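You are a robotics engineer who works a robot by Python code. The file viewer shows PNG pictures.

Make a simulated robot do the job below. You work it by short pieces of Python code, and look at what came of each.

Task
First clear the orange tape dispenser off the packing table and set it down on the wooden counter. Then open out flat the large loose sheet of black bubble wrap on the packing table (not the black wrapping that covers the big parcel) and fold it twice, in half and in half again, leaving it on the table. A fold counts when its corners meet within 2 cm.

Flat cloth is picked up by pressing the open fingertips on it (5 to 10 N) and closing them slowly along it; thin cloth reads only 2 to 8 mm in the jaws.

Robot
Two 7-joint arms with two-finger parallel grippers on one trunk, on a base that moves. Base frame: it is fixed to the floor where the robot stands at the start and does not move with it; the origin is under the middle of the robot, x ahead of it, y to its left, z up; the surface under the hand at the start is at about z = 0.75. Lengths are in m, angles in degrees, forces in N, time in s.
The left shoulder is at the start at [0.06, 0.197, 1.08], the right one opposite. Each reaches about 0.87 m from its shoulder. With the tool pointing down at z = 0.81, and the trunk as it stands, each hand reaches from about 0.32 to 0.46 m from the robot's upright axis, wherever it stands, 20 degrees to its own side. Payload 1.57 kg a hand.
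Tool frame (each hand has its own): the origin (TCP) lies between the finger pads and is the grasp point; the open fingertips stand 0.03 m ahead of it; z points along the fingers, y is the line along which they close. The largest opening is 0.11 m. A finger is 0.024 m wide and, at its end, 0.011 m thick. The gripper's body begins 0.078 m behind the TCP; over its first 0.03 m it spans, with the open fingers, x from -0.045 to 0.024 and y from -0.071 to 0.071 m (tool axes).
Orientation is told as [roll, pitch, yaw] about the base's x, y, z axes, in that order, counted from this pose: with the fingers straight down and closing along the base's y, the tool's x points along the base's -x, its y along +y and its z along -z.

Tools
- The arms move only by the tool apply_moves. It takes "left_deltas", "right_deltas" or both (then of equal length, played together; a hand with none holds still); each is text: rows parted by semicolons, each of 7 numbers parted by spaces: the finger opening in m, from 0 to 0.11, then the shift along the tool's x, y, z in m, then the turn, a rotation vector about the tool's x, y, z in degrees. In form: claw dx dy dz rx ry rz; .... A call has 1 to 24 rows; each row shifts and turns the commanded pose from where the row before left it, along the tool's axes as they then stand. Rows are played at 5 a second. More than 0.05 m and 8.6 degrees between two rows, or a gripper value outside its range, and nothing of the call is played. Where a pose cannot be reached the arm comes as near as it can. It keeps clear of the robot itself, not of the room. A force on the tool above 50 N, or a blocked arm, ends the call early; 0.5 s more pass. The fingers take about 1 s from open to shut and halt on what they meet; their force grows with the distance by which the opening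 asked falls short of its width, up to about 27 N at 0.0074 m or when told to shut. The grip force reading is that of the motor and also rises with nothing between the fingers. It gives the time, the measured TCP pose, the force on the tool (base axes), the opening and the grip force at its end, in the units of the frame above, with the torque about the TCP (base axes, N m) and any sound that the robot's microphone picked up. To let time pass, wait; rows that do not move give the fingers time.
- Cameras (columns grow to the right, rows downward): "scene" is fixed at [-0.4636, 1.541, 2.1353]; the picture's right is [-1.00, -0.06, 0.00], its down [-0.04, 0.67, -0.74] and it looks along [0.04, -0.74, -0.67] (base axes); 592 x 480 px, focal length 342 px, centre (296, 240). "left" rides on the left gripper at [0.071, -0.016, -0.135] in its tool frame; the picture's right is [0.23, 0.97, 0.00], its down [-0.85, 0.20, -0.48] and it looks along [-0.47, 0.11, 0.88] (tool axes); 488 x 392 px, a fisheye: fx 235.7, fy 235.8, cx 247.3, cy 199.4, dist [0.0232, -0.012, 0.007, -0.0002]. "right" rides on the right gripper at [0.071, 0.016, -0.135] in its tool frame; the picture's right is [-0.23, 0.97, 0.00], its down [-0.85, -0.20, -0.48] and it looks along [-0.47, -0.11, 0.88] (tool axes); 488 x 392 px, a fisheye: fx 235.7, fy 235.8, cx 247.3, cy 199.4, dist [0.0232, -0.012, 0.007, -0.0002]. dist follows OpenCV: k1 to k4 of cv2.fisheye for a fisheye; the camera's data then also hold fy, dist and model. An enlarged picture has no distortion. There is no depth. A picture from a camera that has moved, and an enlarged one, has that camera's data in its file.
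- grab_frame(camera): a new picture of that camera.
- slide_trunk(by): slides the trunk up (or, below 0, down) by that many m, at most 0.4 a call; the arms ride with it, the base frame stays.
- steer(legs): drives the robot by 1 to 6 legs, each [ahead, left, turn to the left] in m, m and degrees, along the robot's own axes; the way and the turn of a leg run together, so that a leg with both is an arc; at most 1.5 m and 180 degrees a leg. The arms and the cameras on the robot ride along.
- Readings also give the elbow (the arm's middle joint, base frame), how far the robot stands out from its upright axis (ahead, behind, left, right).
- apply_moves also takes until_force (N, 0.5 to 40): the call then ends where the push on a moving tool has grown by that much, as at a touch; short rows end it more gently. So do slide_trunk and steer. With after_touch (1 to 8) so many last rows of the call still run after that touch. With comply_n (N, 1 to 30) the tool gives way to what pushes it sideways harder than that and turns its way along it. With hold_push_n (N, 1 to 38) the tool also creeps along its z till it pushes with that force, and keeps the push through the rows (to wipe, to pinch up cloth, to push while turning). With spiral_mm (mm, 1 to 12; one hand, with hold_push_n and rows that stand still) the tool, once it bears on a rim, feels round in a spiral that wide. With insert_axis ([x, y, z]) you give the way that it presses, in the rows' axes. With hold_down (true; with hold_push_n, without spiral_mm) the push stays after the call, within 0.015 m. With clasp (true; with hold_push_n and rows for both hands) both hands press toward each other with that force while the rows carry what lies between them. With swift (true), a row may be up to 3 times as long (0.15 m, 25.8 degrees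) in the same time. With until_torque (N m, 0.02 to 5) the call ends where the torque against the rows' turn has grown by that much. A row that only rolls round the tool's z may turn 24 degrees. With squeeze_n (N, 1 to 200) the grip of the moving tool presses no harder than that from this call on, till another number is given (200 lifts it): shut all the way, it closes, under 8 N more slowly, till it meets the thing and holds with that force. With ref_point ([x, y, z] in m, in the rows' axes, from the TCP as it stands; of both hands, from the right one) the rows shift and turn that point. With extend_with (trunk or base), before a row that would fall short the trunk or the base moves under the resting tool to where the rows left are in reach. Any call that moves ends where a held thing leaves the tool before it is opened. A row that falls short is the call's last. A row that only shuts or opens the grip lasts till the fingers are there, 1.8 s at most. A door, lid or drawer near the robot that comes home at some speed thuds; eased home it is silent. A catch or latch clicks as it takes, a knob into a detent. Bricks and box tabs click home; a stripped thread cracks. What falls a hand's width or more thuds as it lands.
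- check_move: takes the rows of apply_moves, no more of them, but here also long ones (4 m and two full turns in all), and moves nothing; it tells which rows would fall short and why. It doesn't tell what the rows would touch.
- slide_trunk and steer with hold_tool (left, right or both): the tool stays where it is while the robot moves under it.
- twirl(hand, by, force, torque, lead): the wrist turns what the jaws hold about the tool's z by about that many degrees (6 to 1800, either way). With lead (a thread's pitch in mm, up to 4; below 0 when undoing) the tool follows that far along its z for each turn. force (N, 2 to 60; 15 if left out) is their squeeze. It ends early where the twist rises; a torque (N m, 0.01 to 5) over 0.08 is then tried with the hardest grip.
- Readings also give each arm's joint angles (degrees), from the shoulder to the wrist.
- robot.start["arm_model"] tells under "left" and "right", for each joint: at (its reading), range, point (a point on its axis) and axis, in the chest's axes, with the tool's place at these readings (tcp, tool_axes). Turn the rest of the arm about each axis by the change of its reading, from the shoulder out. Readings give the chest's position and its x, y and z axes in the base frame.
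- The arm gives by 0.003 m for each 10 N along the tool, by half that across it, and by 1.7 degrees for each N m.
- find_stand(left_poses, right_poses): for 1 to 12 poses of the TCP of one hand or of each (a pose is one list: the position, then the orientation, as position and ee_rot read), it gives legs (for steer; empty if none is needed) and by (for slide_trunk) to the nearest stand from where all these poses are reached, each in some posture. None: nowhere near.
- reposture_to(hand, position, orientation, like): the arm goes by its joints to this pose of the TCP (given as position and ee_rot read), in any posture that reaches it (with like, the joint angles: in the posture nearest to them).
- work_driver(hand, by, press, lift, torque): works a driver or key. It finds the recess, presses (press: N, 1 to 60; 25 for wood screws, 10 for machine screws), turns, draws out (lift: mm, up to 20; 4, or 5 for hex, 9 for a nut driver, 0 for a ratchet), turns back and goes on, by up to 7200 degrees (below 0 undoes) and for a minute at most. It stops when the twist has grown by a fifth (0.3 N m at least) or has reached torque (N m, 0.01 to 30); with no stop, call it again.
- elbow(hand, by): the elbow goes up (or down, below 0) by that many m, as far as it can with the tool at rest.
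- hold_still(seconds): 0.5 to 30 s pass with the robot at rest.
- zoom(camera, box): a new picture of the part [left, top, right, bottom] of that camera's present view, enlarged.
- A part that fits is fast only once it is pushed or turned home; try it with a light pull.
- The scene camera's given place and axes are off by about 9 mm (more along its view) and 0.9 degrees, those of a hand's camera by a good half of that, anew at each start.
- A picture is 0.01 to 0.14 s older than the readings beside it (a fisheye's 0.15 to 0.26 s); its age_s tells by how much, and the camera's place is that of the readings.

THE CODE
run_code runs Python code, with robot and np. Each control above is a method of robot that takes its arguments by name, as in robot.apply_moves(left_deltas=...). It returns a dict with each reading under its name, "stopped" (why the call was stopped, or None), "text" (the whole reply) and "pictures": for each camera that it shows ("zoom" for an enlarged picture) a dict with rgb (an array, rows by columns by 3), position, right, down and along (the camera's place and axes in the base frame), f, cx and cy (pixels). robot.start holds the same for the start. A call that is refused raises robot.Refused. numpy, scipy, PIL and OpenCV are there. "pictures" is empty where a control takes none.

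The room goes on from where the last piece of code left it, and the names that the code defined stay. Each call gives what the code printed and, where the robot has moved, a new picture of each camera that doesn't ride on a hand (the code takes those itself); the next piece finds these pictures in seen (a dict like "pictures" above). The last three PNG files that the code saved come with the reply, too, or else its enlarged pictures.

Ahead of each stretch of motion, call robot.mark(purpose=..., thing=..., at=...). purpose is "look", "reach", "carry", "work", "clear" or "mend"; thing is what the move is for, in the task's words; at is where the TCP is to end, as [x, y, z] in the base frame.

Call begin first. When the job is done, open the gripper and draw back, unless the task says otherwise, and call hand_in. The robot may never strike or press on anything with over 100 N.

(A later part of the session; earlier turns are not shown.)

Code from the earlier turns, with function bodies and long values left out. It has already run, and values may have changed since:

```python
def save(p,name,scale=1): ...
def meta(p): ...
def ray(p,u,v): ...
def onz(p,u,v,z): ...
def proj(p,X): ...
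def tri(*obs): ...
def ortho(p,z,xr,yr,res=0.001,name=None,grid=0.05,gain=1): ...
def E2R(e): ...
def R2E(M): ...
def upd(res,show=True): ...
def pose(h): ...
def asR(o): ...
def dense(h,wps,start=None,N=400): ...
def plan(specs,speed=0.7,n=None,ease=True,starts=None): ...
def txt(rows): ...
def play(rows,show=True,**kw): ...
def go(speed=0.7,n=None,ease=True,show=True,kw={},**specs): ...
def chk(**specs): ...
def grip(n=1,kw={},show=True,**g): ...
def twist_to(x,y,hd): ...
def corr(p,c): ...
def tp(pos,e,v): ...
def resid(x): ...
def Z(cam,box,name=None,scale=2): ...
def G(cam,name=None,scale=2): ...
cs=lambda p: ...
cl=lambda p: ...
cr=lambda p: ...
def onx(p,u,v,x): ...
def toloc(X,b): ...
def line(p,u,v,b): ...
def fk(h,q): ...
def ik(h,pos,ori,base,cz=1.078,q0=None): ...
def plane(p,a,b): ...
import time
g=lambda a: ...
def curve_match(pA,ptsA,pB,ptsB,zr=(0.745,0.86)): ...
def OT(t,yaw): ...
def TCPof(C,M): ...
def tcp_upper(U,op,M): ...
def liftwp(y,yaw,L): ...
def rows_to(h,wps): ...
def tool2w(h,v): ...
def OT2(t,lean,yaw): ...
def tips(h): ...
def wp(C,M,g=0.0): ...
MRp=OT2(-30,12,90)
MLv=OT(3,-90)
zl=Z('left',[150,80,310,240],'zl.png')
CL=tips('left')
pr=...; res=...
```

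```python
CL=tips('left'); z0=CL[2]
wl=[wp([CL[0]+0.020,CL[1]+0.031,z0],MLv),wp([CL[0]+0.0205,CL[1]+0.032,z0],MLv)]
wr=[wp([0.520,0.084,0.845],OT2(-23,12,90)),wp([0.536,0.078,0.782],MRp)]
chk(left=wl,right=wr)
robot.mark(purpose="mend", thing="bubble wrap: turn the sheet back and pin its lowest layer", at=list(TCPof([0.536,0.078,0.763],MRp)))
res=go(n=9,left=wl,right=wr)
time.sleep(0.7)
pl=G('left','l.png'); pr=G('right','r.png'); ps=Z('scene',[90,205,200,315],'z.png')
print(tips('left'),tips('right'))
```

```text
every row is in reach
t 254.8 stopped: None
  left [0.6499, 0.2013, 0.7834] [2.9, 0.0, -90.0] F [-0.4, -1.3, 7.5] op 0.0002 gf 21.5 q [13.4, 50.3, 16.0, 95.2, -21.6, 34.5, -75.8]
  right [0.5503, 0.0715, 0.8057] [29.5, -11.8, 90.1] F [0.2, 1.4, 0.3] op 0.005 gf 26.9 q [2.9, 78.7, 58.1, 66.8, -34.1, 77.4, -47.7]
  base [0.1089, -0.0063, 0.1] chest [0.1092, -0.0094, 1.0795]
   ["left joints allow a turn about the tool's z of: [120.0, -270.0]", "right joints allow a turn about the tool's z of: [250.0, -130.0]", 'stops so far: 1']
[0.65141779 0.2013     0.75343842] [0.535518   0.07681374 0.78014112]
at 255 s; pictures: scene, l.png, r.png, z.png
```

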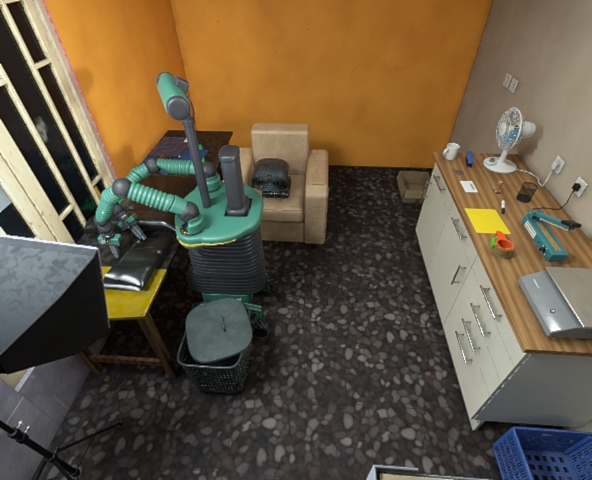

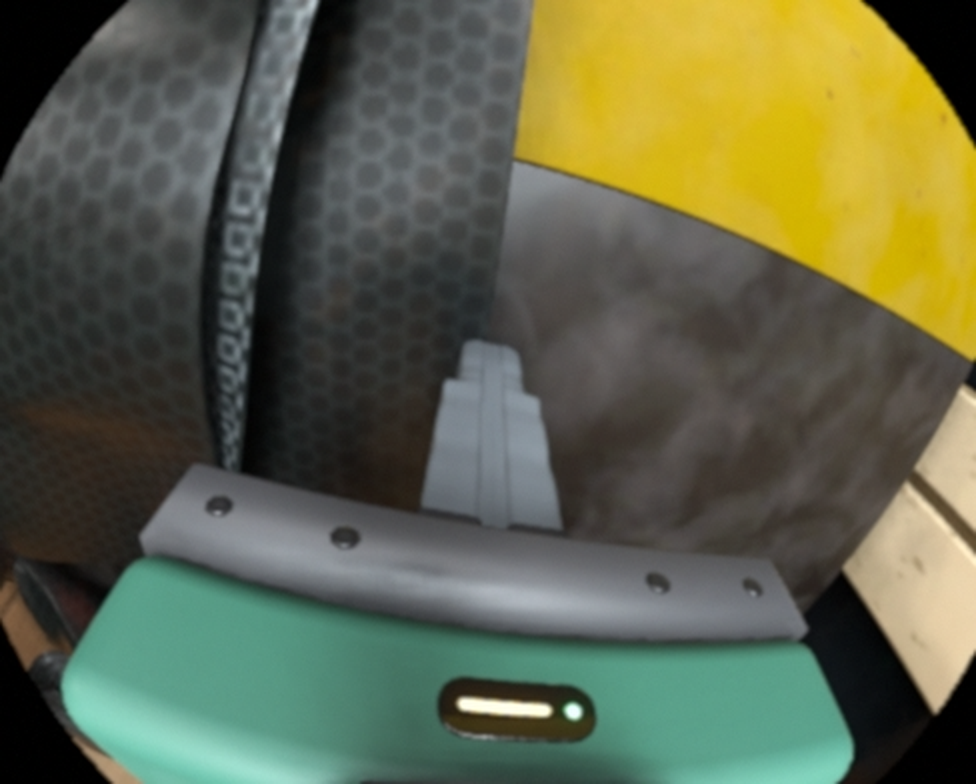

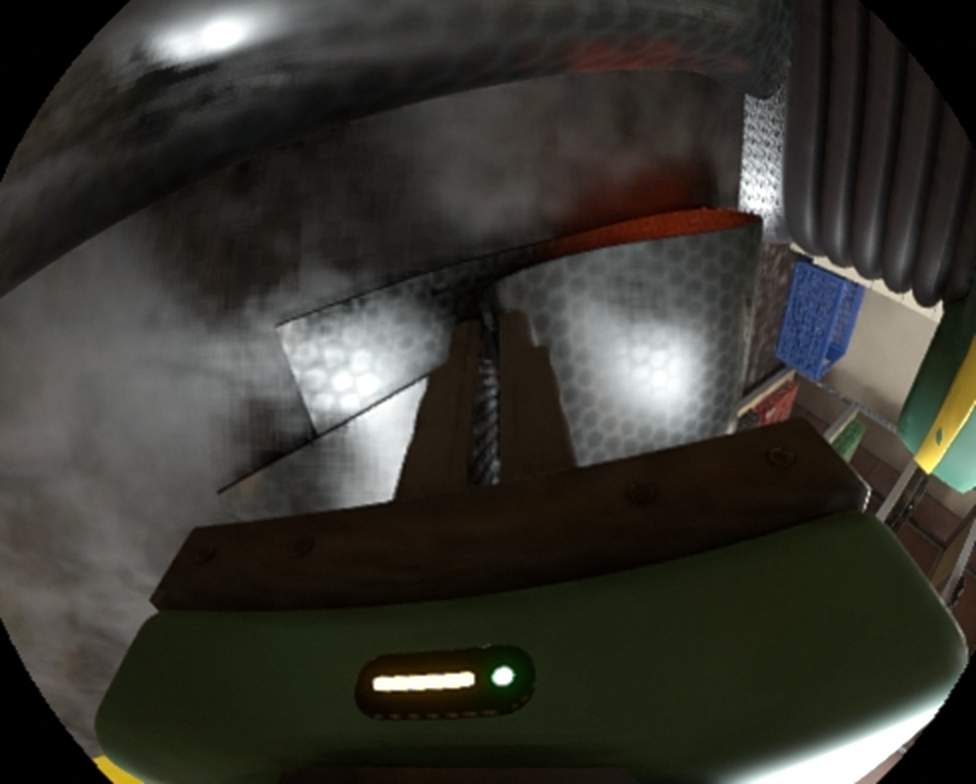

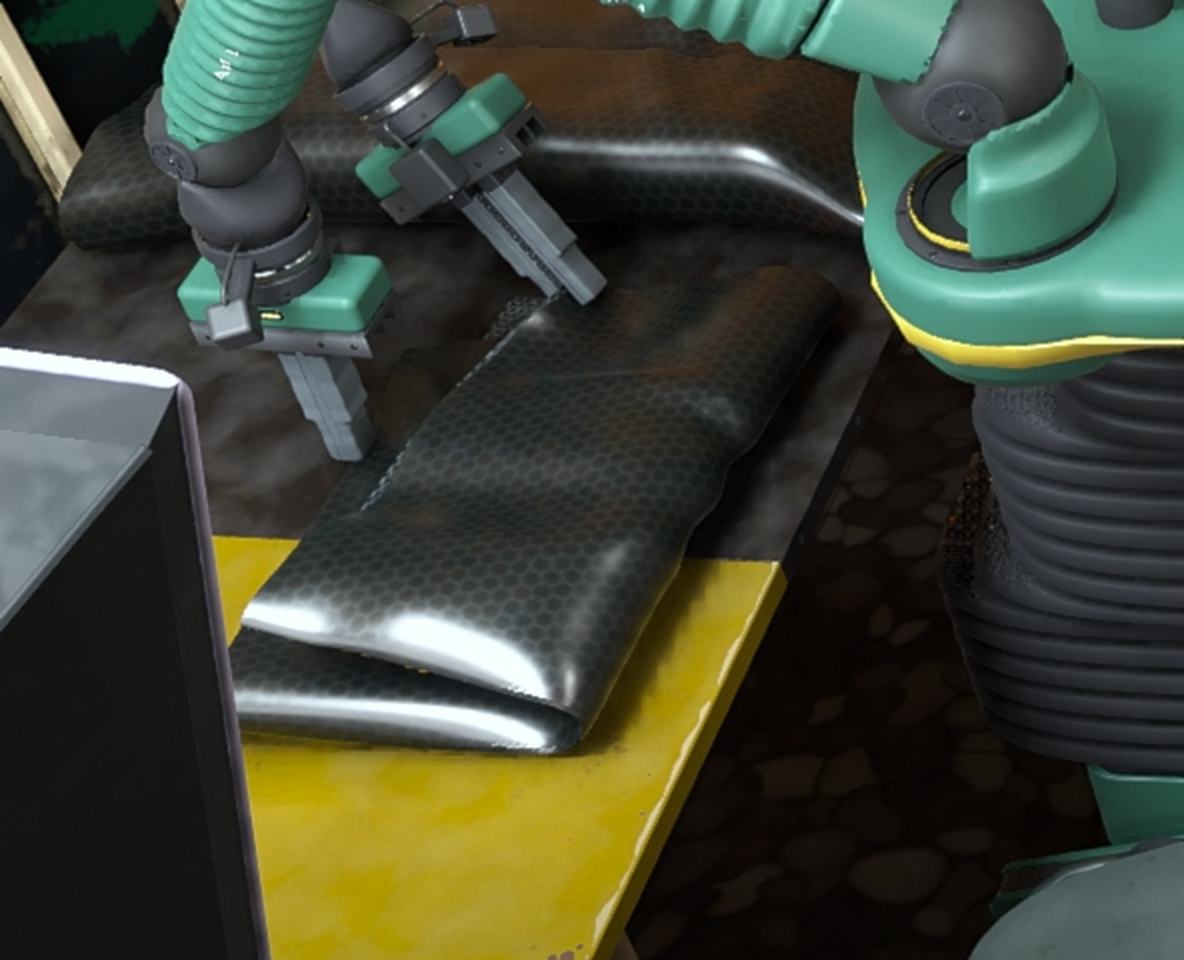

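```python
print('L1',onz(pr,275/2,326/2,0.753),onz(pr,400/2,281/2,0.753),onz(pr,530/2,244/2,0.753))
print('L2',onz(pr,217/2,494/2,0.754),onz(pr,315/2,437/2,0.757),onz(pr,425/2,377/2,0.757))
print('hinge',onz(ps,578/2,745/2,0.762))
zr=Z('right',[95,90,385,270],'zr.png')
```

```text
L1 [0.60396674 0.04846925 0.753     ] [0.55493257 0.05095129 0.753     ] [0.49585314 0.05492378 0.753     ]
L2 [0.65676281 0.10381811 0.754     ] [0.60770131 0.0974192  0.757     ] [0.55619854 0.09358891 0.757     ]
hinge [0.40109927 0.44885954 0.762     ]
at 255 s; pictures: zr.png
```

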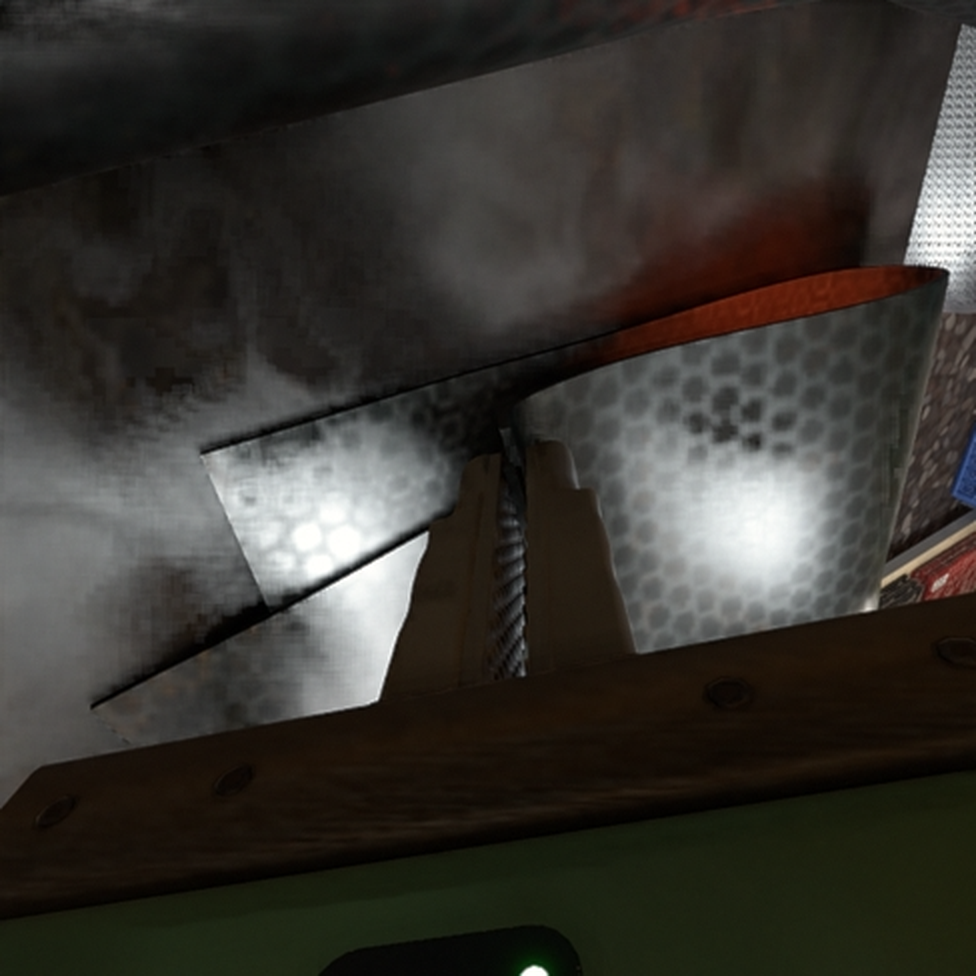

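```python
P,M,_=wp([0.523,0.0605,0.7605],MRp)
print('body corners',[(P+M@np.array([a,b,-0.078])).round(3) for a in (0.024,-0.045) for b in (-0.071,0.071)],'cam',(P+M@np.array([0.071,0.016,-0.135])).round(3))
wr=[wp([0.524,0.0615,0.773],MRp),wp([0.523,0.0605,0.7605],MRp)]
chk(right=wr)
res=go(n=7,right=wr)
time.sleep(0.6)
pr=G('right','r.png'); zr=Z('right',[95,110,325,280],'zr.png')
print(tips('left'),tips('right'))
```

```text
body corners [array([0.638, 0.025, 0.812]), array([0.516, 0.01 , 0.882]), array([0.638, 0.092, 0.827]), array([0.516, 0.078, 0.896])] cam [ 0.592 -0.04   0.893]
every row is in reach
t 256.7 stopped: None
  left [0.6499, 0.2013, 0.7834] [2.9, 0.0, -90.0] F [-1.4, -0.2, 6.4] op 0.0002 gf 21.1 q [13.4, 50.3, 16.0, 95.2, -21.6, 34.5, -75.8]
  right [0.5383, 0.0553, 0.7884] [30.6, -12.3, 89.7] F [-0.1, 0.7, 3.9] op 0.0051 gf 26.7 q [5.8, 79.4, 57.1, 71.3, -34.2, 74.6, -48.4]
  base [0.1089, -0.0063, 0.1] chest [0.1091, -0.0095, 1.0796]
   ["right joints allow a turn about the tool's z of: [250.0, -140.0]", 'stops so far: 1']
[0.65141779 0.2013     0.75343842] [0.52305777 0.06088081 0.76317047]
at 257 s; pictures: scene, r.png, zr.png
```

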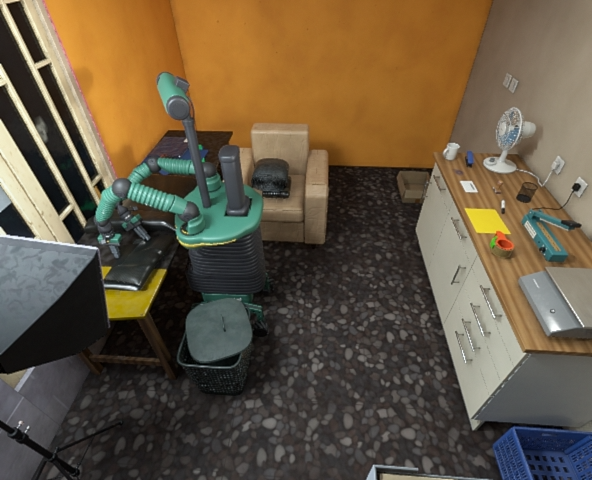

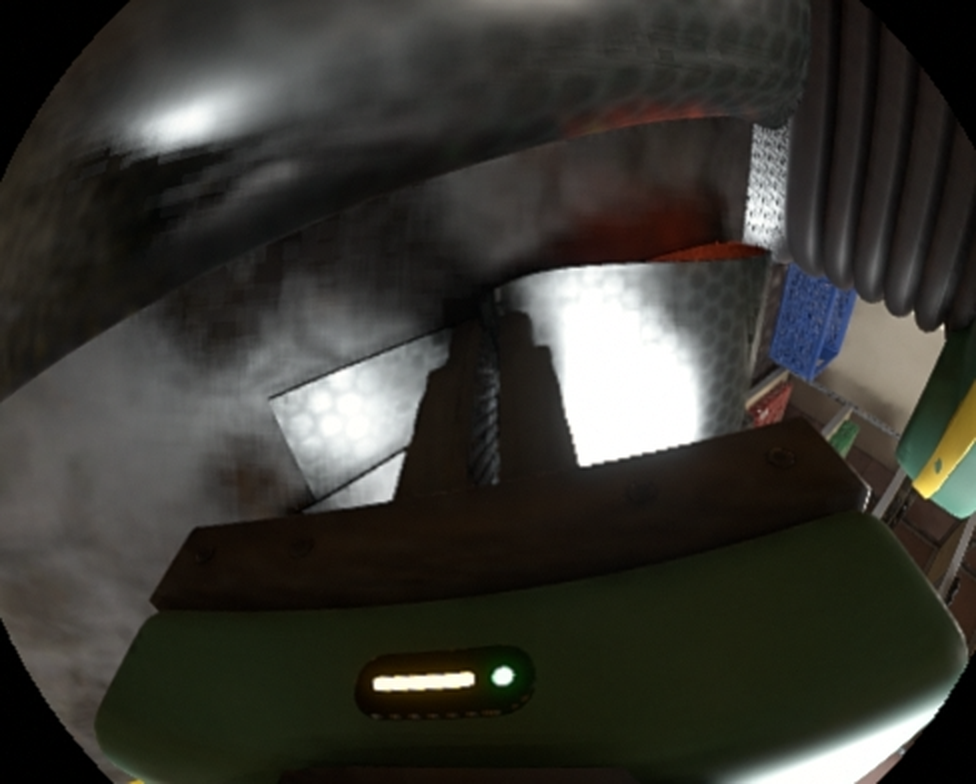

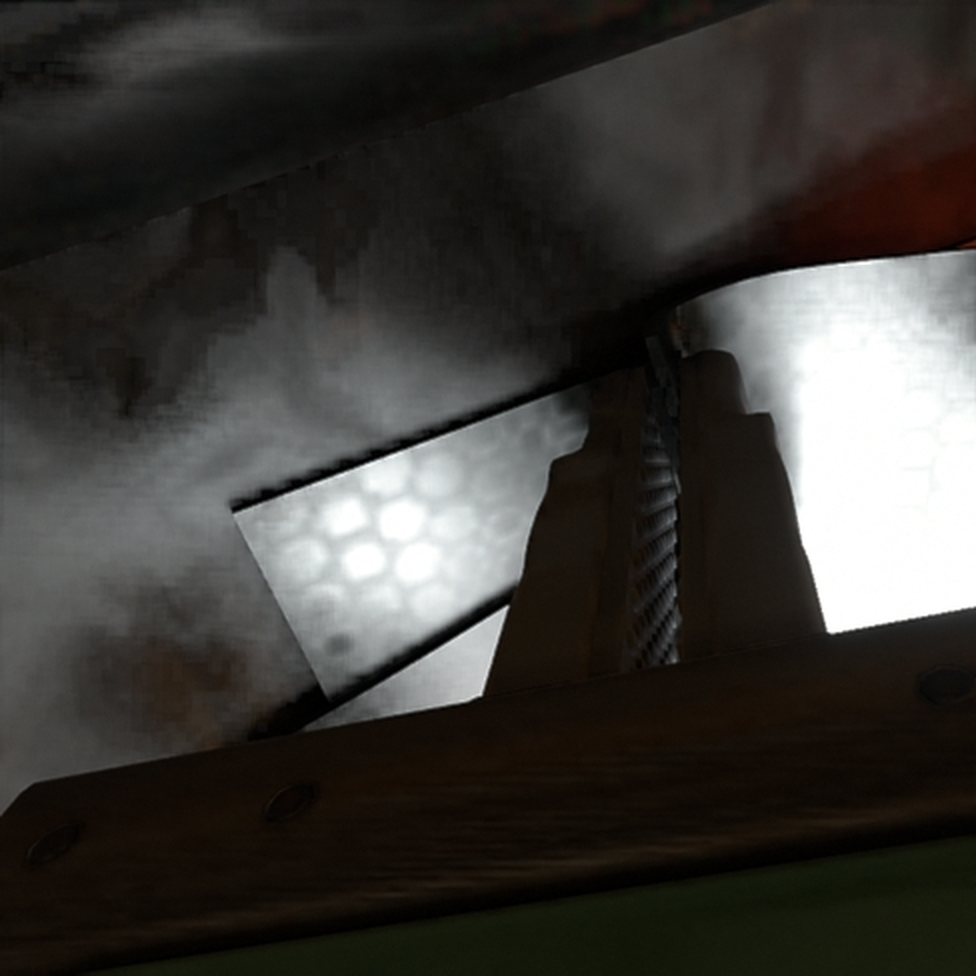

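```python
CL=tips('left'); CR=tips('right'); z0=CL[2]; MLc=asR(pose('left')[1]); MRc=asR(pose('right')[1])
robot.mark(purpose="mend", thing="bubble wrap: draw the slipped second layer back over the lowest one", at=list(TCPof([CL[0]-0.028,CL[1]-0.040,z0],MLv)))
rl=plan(dict(left=[wp([CL[0]-0.010,CL[1]-0.017,z0],MLc),wp([CL[0]-0.028,CL[1]-0.040,z0],MLc)]),n=9)['left']
rl=np.vstack([np.zeros((1,7)),rl])
rr=np.zeros_like(rl); rr[0,1:4]=MRc.T@np.array([0,0,-0.0015])
res=play({'left':rl,'right':rr})
time.sleep(0.7)
pl=G('left','l.png'); pr=G('right','r.png'); ps=Z('scene',[90,205,200,315],'z.png')
print(tips('left'),tips('right'))
```

```text
t 259.3 stopped: None
  left [0.6219, 0.1619, 0.7841] [3.0, 0.2, -90.1] F [0.5, 0.4, 3.2] op 0.0002 gf 21.0 q [8.0, 46.9, 14.6, 102.5, -21.9, 30.3, -69.4]
  right [0.5386, 0.0563, 0.7875] [30.7, -12.2, 89.7] F [1.2, -0.4, 7.3] op 0.0051 gf 27.1 q [5.8, 79.4, 57.1, 71.3, -34.2, 74.5, -48.4]
  base [0.1089, -0.0063, 0.1] chest [0.109, -0.0092, 1.0816]
   ["left joints allow a turn about the tool's z of: [130.0, -220.0]", "right joints allow a turn about the tool's z of: [250.0, -140.0]", 'stops so far: 1']
[0.62347026 0.16200184 0.7541413 ] [0.52331246 0.06183136 0.762287  ]
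at 259 s; pictures: scene, l.png, r.png, z.png
```

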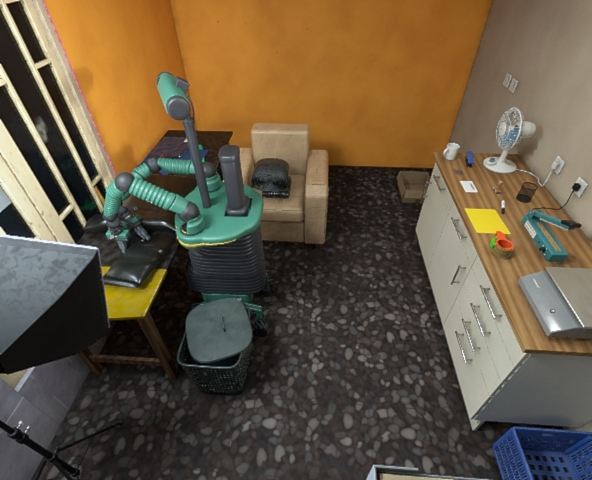

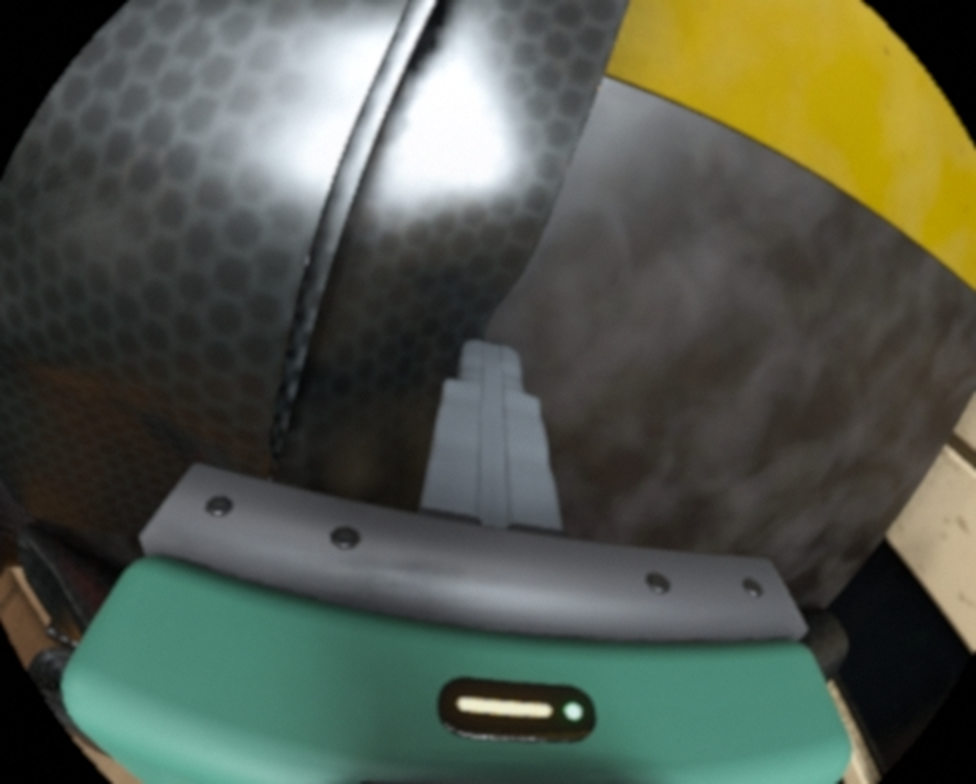

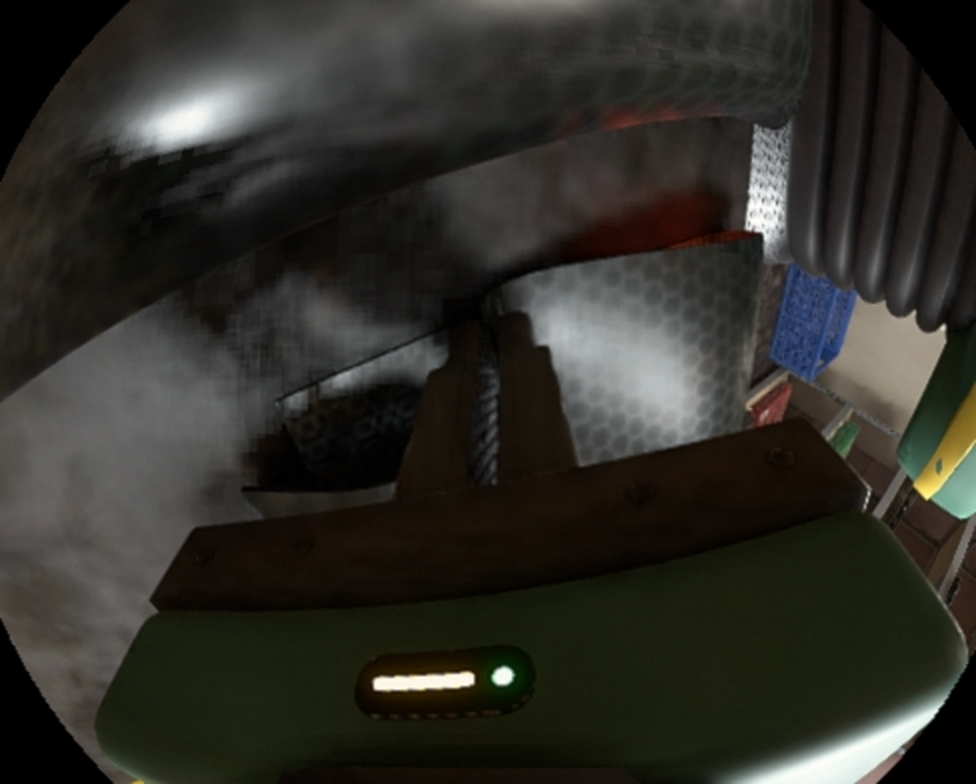

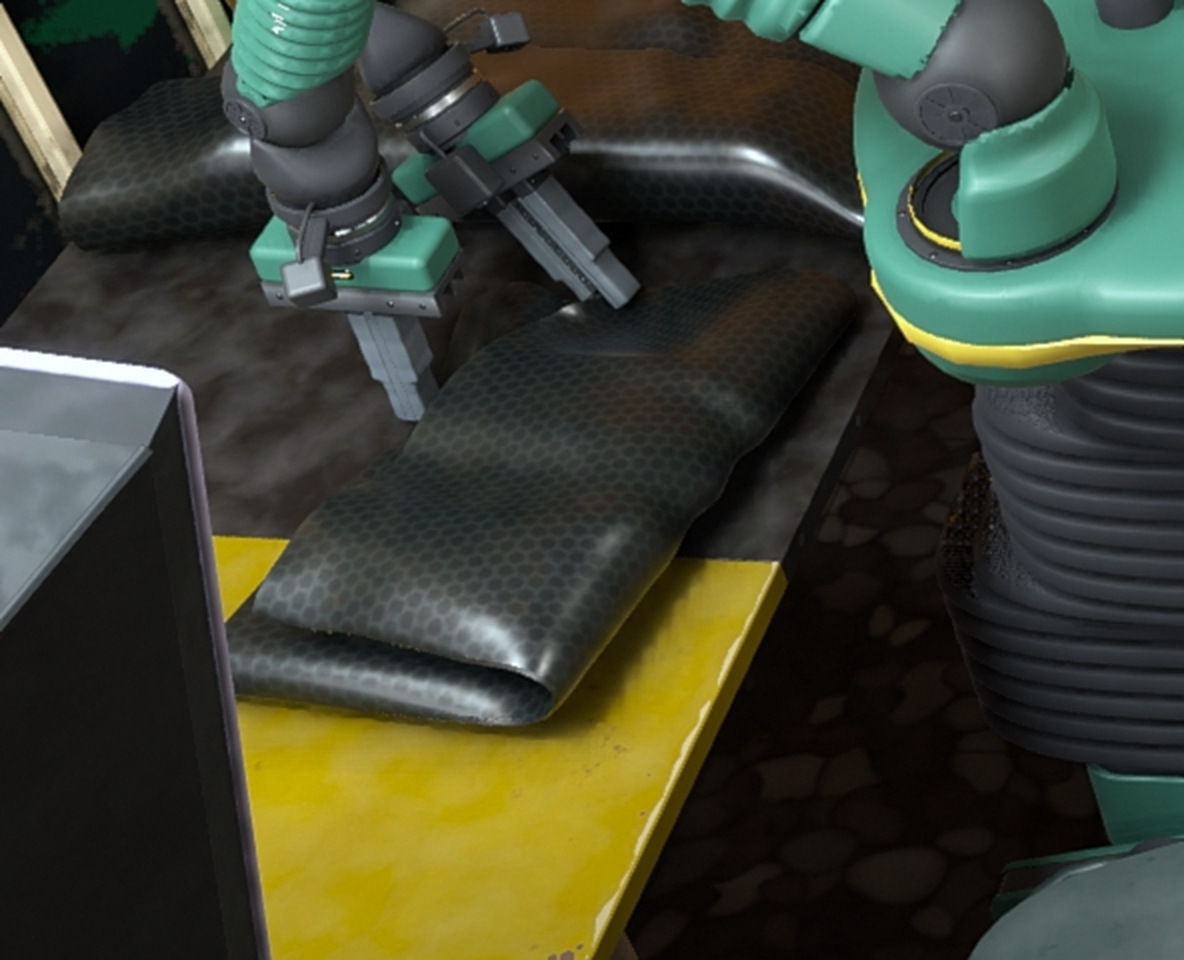

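```python
print('L1',onz(pr,276/2,401/2,0.753))
print('L2',[onz(pr,243/2,490/2,z).round(4) for z in (0.753,0.763,0.773,0.783)])
print('hinge',onz(ps,548/2,718/2,0.765))
zr=Z('right',[95,130,275,280],'zr.png'); zs=Z('scene',[115,222,160,268],'zs.png'); zl=Z('left',[110,0,350,260],'zl.png')
```

```text
L1 [0.60228185 0.05058085 0.753     ]
L2 [array([0.6297, 0.0786, 0.753 ]), array([0.627 , 0.0707, 0.763 ]), array([0.6242, 0.0627, 0.773 ]), array([0.6214, 0.0548, 0.783 ])]
hinge [0.42518999 0.43170909 0.765     ]
at 259 s; pictures: zr.png, zs.png, zl.png
```

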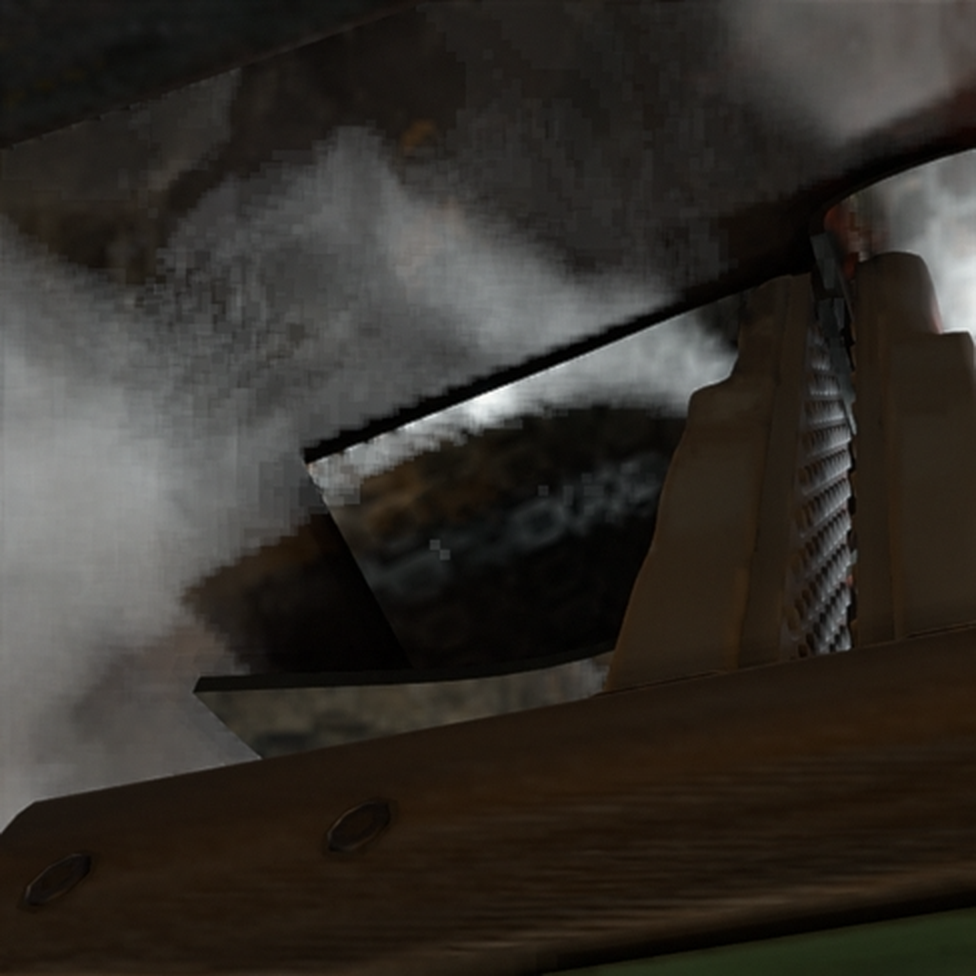

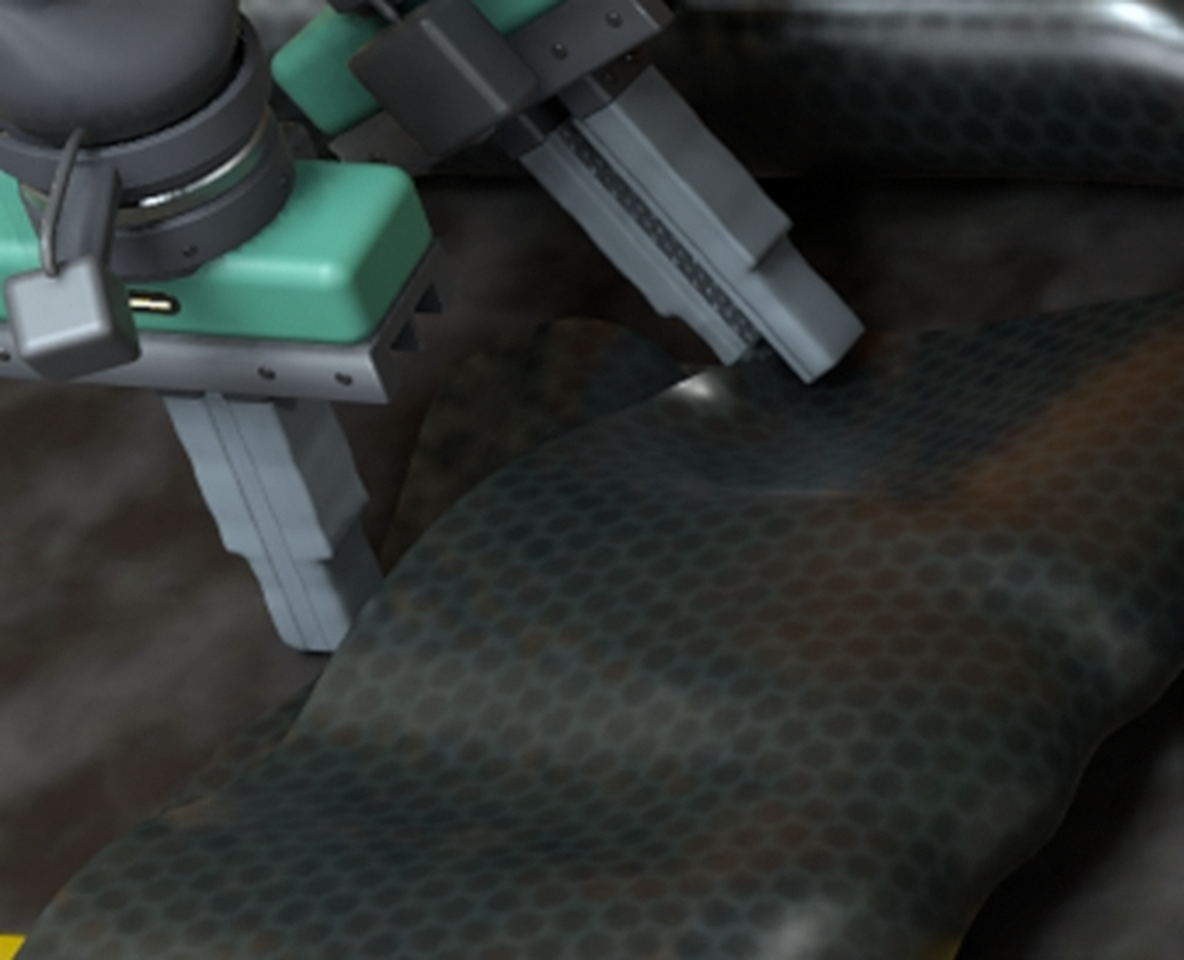

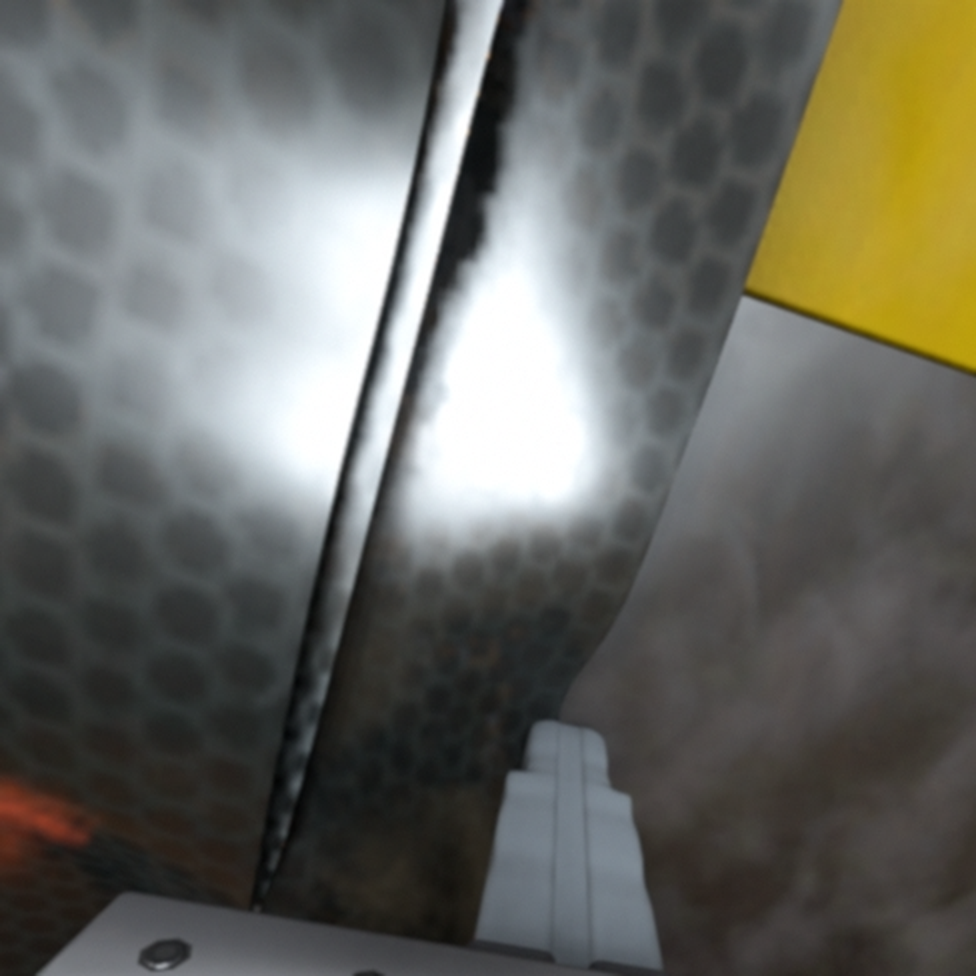

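```python
wr=[wp([0.520,0.064,0.80],OT2(-28,12,90)),wp([0.478,0.068,0.905],OT2(-12,10,90))]
chk(right=wr)
robot.mark(purpose="mend", thing="bubble wrap: lift the flap off the slipped second layer", at=list(wr[-1][0]))
res=go(n=8,right=wr)
time.sleep(0.8)
pl=G('left','l.png'); pr=G('right','r.png'); ps=Z('scene',[90,205,200,315],'z.png')
print(tips('left'),tips('right'))
```

```text
every row is in reach
t 261.5 stopped: None
  left [0.6216, 0.1619, 0.784] [3.0, 0.1, -90.1] F [-0.9, 1.1, 5.2] op 0.0002 gf 21.3 q [8.1, 46.9, 14.7, 102.5, -21.9, 30.3, -69.5]
  right [0.4837, 0.0616, 0.9323] [11.9, -9.9, 90.3] F [1.0, -0.4, 0.4] op 0.0051 gf 27.4 q [16.4, 48.6, 68.9, 104.0, -33.9, 60.6, -28.5]
  base [0.1089, -0.0063, 0.1] chest [0.1092, -0.009, 1.0821]
   ["right joints allow a turn about the tool's z of: [240.0, -170.0]", 'stops so far: 1']
[0.62317017 0.16194955 0.75404116] [0.47748753 0.06661457 0.90338185]
at 262 s; pictures: scene, l.png, r.png, z.png
```

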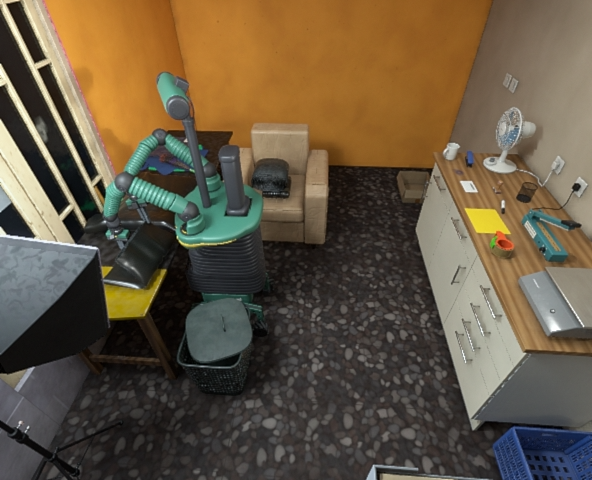

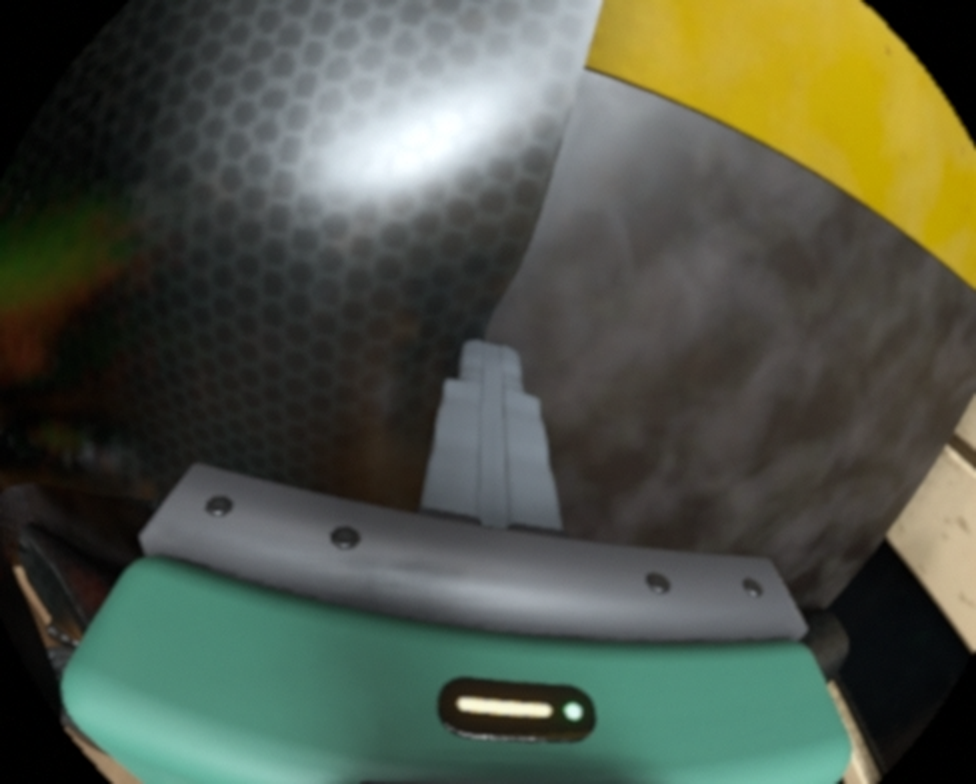

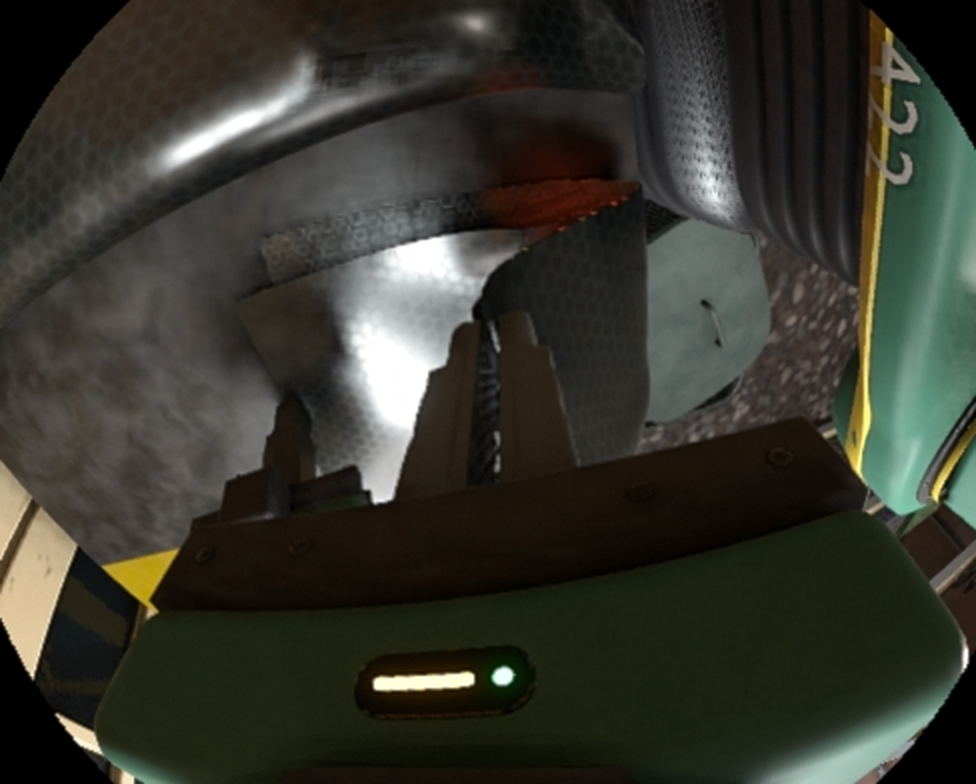

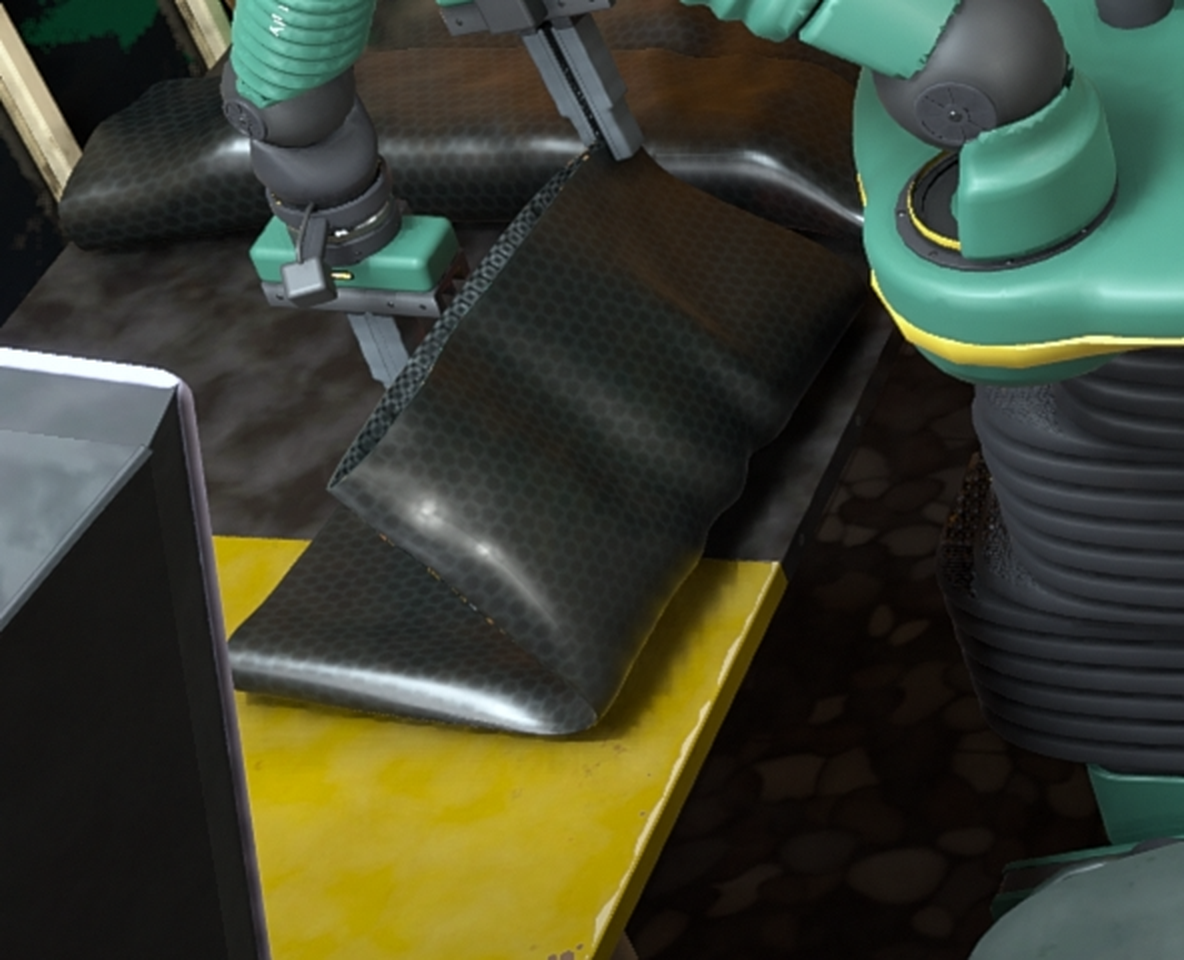

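```python
print('L1',onz(pr,260/2,238/2,0.753),onz(pr,480/2,191/2,0.753))
print('L2',onz(pr,235/2,299/2,0.754))
print('hinge',onz(ps,595/2,722/2,0.762),'tube end',onz(ps,229/2,660/2,0.775))
zr=Z('right',[100,75,335,250],'zr.png')
```

```text
L1 [0.58887391 0.03048709 0.753     ] [0.44617704 0.04489491 0.753     ]
L2 [0.62202681 0.06269014 0.754     ]
hinge [0.39767869 0.43106065 0.762     ] tube end [0.63058975 0.40380333 0.775     ]
at 262 s; pictures: zr.png
```

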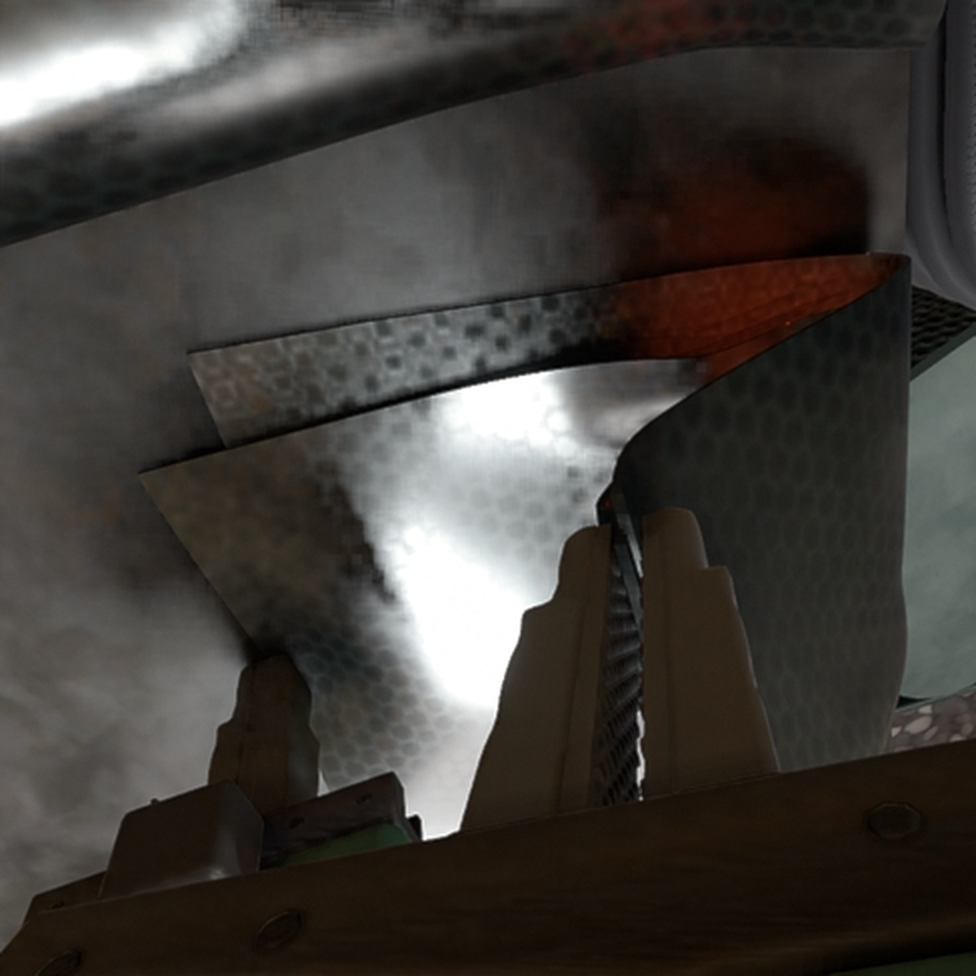

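```python
MLq=OT(-8,-90)
robot.mark(purpose="mend", thing="bubble wrap: pinch the rim of the slipped second layer", at=list(TCPof([0.618,0.162,0.755],MLq)))
CL=tips('left')
wl=[wp(CL+[0,0,0.018],OT(0,-90),0.0),wp([0.619,0.163,0.782],MLq,0.042)]
chk(left=wl)
res=go(n=5,left=wl)
time.sleep(0.8)
pl=G('left','l.png'); pr=G('right','r.png'); zl=Z('left',[150,90,330,250],'zl.png')
print(tips('left'),tips('right'))
```

```text
every row is in reach
t 263.6 stopped: None
  left [0.6237, 0.1632, 0.8098] [-8.3, -0.1, -89.8] F [-0.4, 0.3, -0.3] op 0.0419 gf 0.1 q [10.1, 50.2, 18.5, 89.9, -17.5, 51.0, -74.5]
  right [0.4848, 0.0631, 0.9322] [11.9, -9.9, 90.3] F [0.2, -0.8, -0.3] op 0.0051 gf 27.4 q [16.4, 48.6, 68.8, 104.0, -33.9, 60.7, -28.5]
  base [0.1089, -0.0063, 0.1] chest [0.1095, -0.0088, 1.0811]
   ["left joints allow a turn about the tool's z of: [120.0, -240.0]", 'stops so far: 1']
[0.61936952 0.16313307 0.78011427] [0.47858753 0.06811457 0.90328185]
at 264 s; pictures: scene, l.png, r.png, zl.png
```

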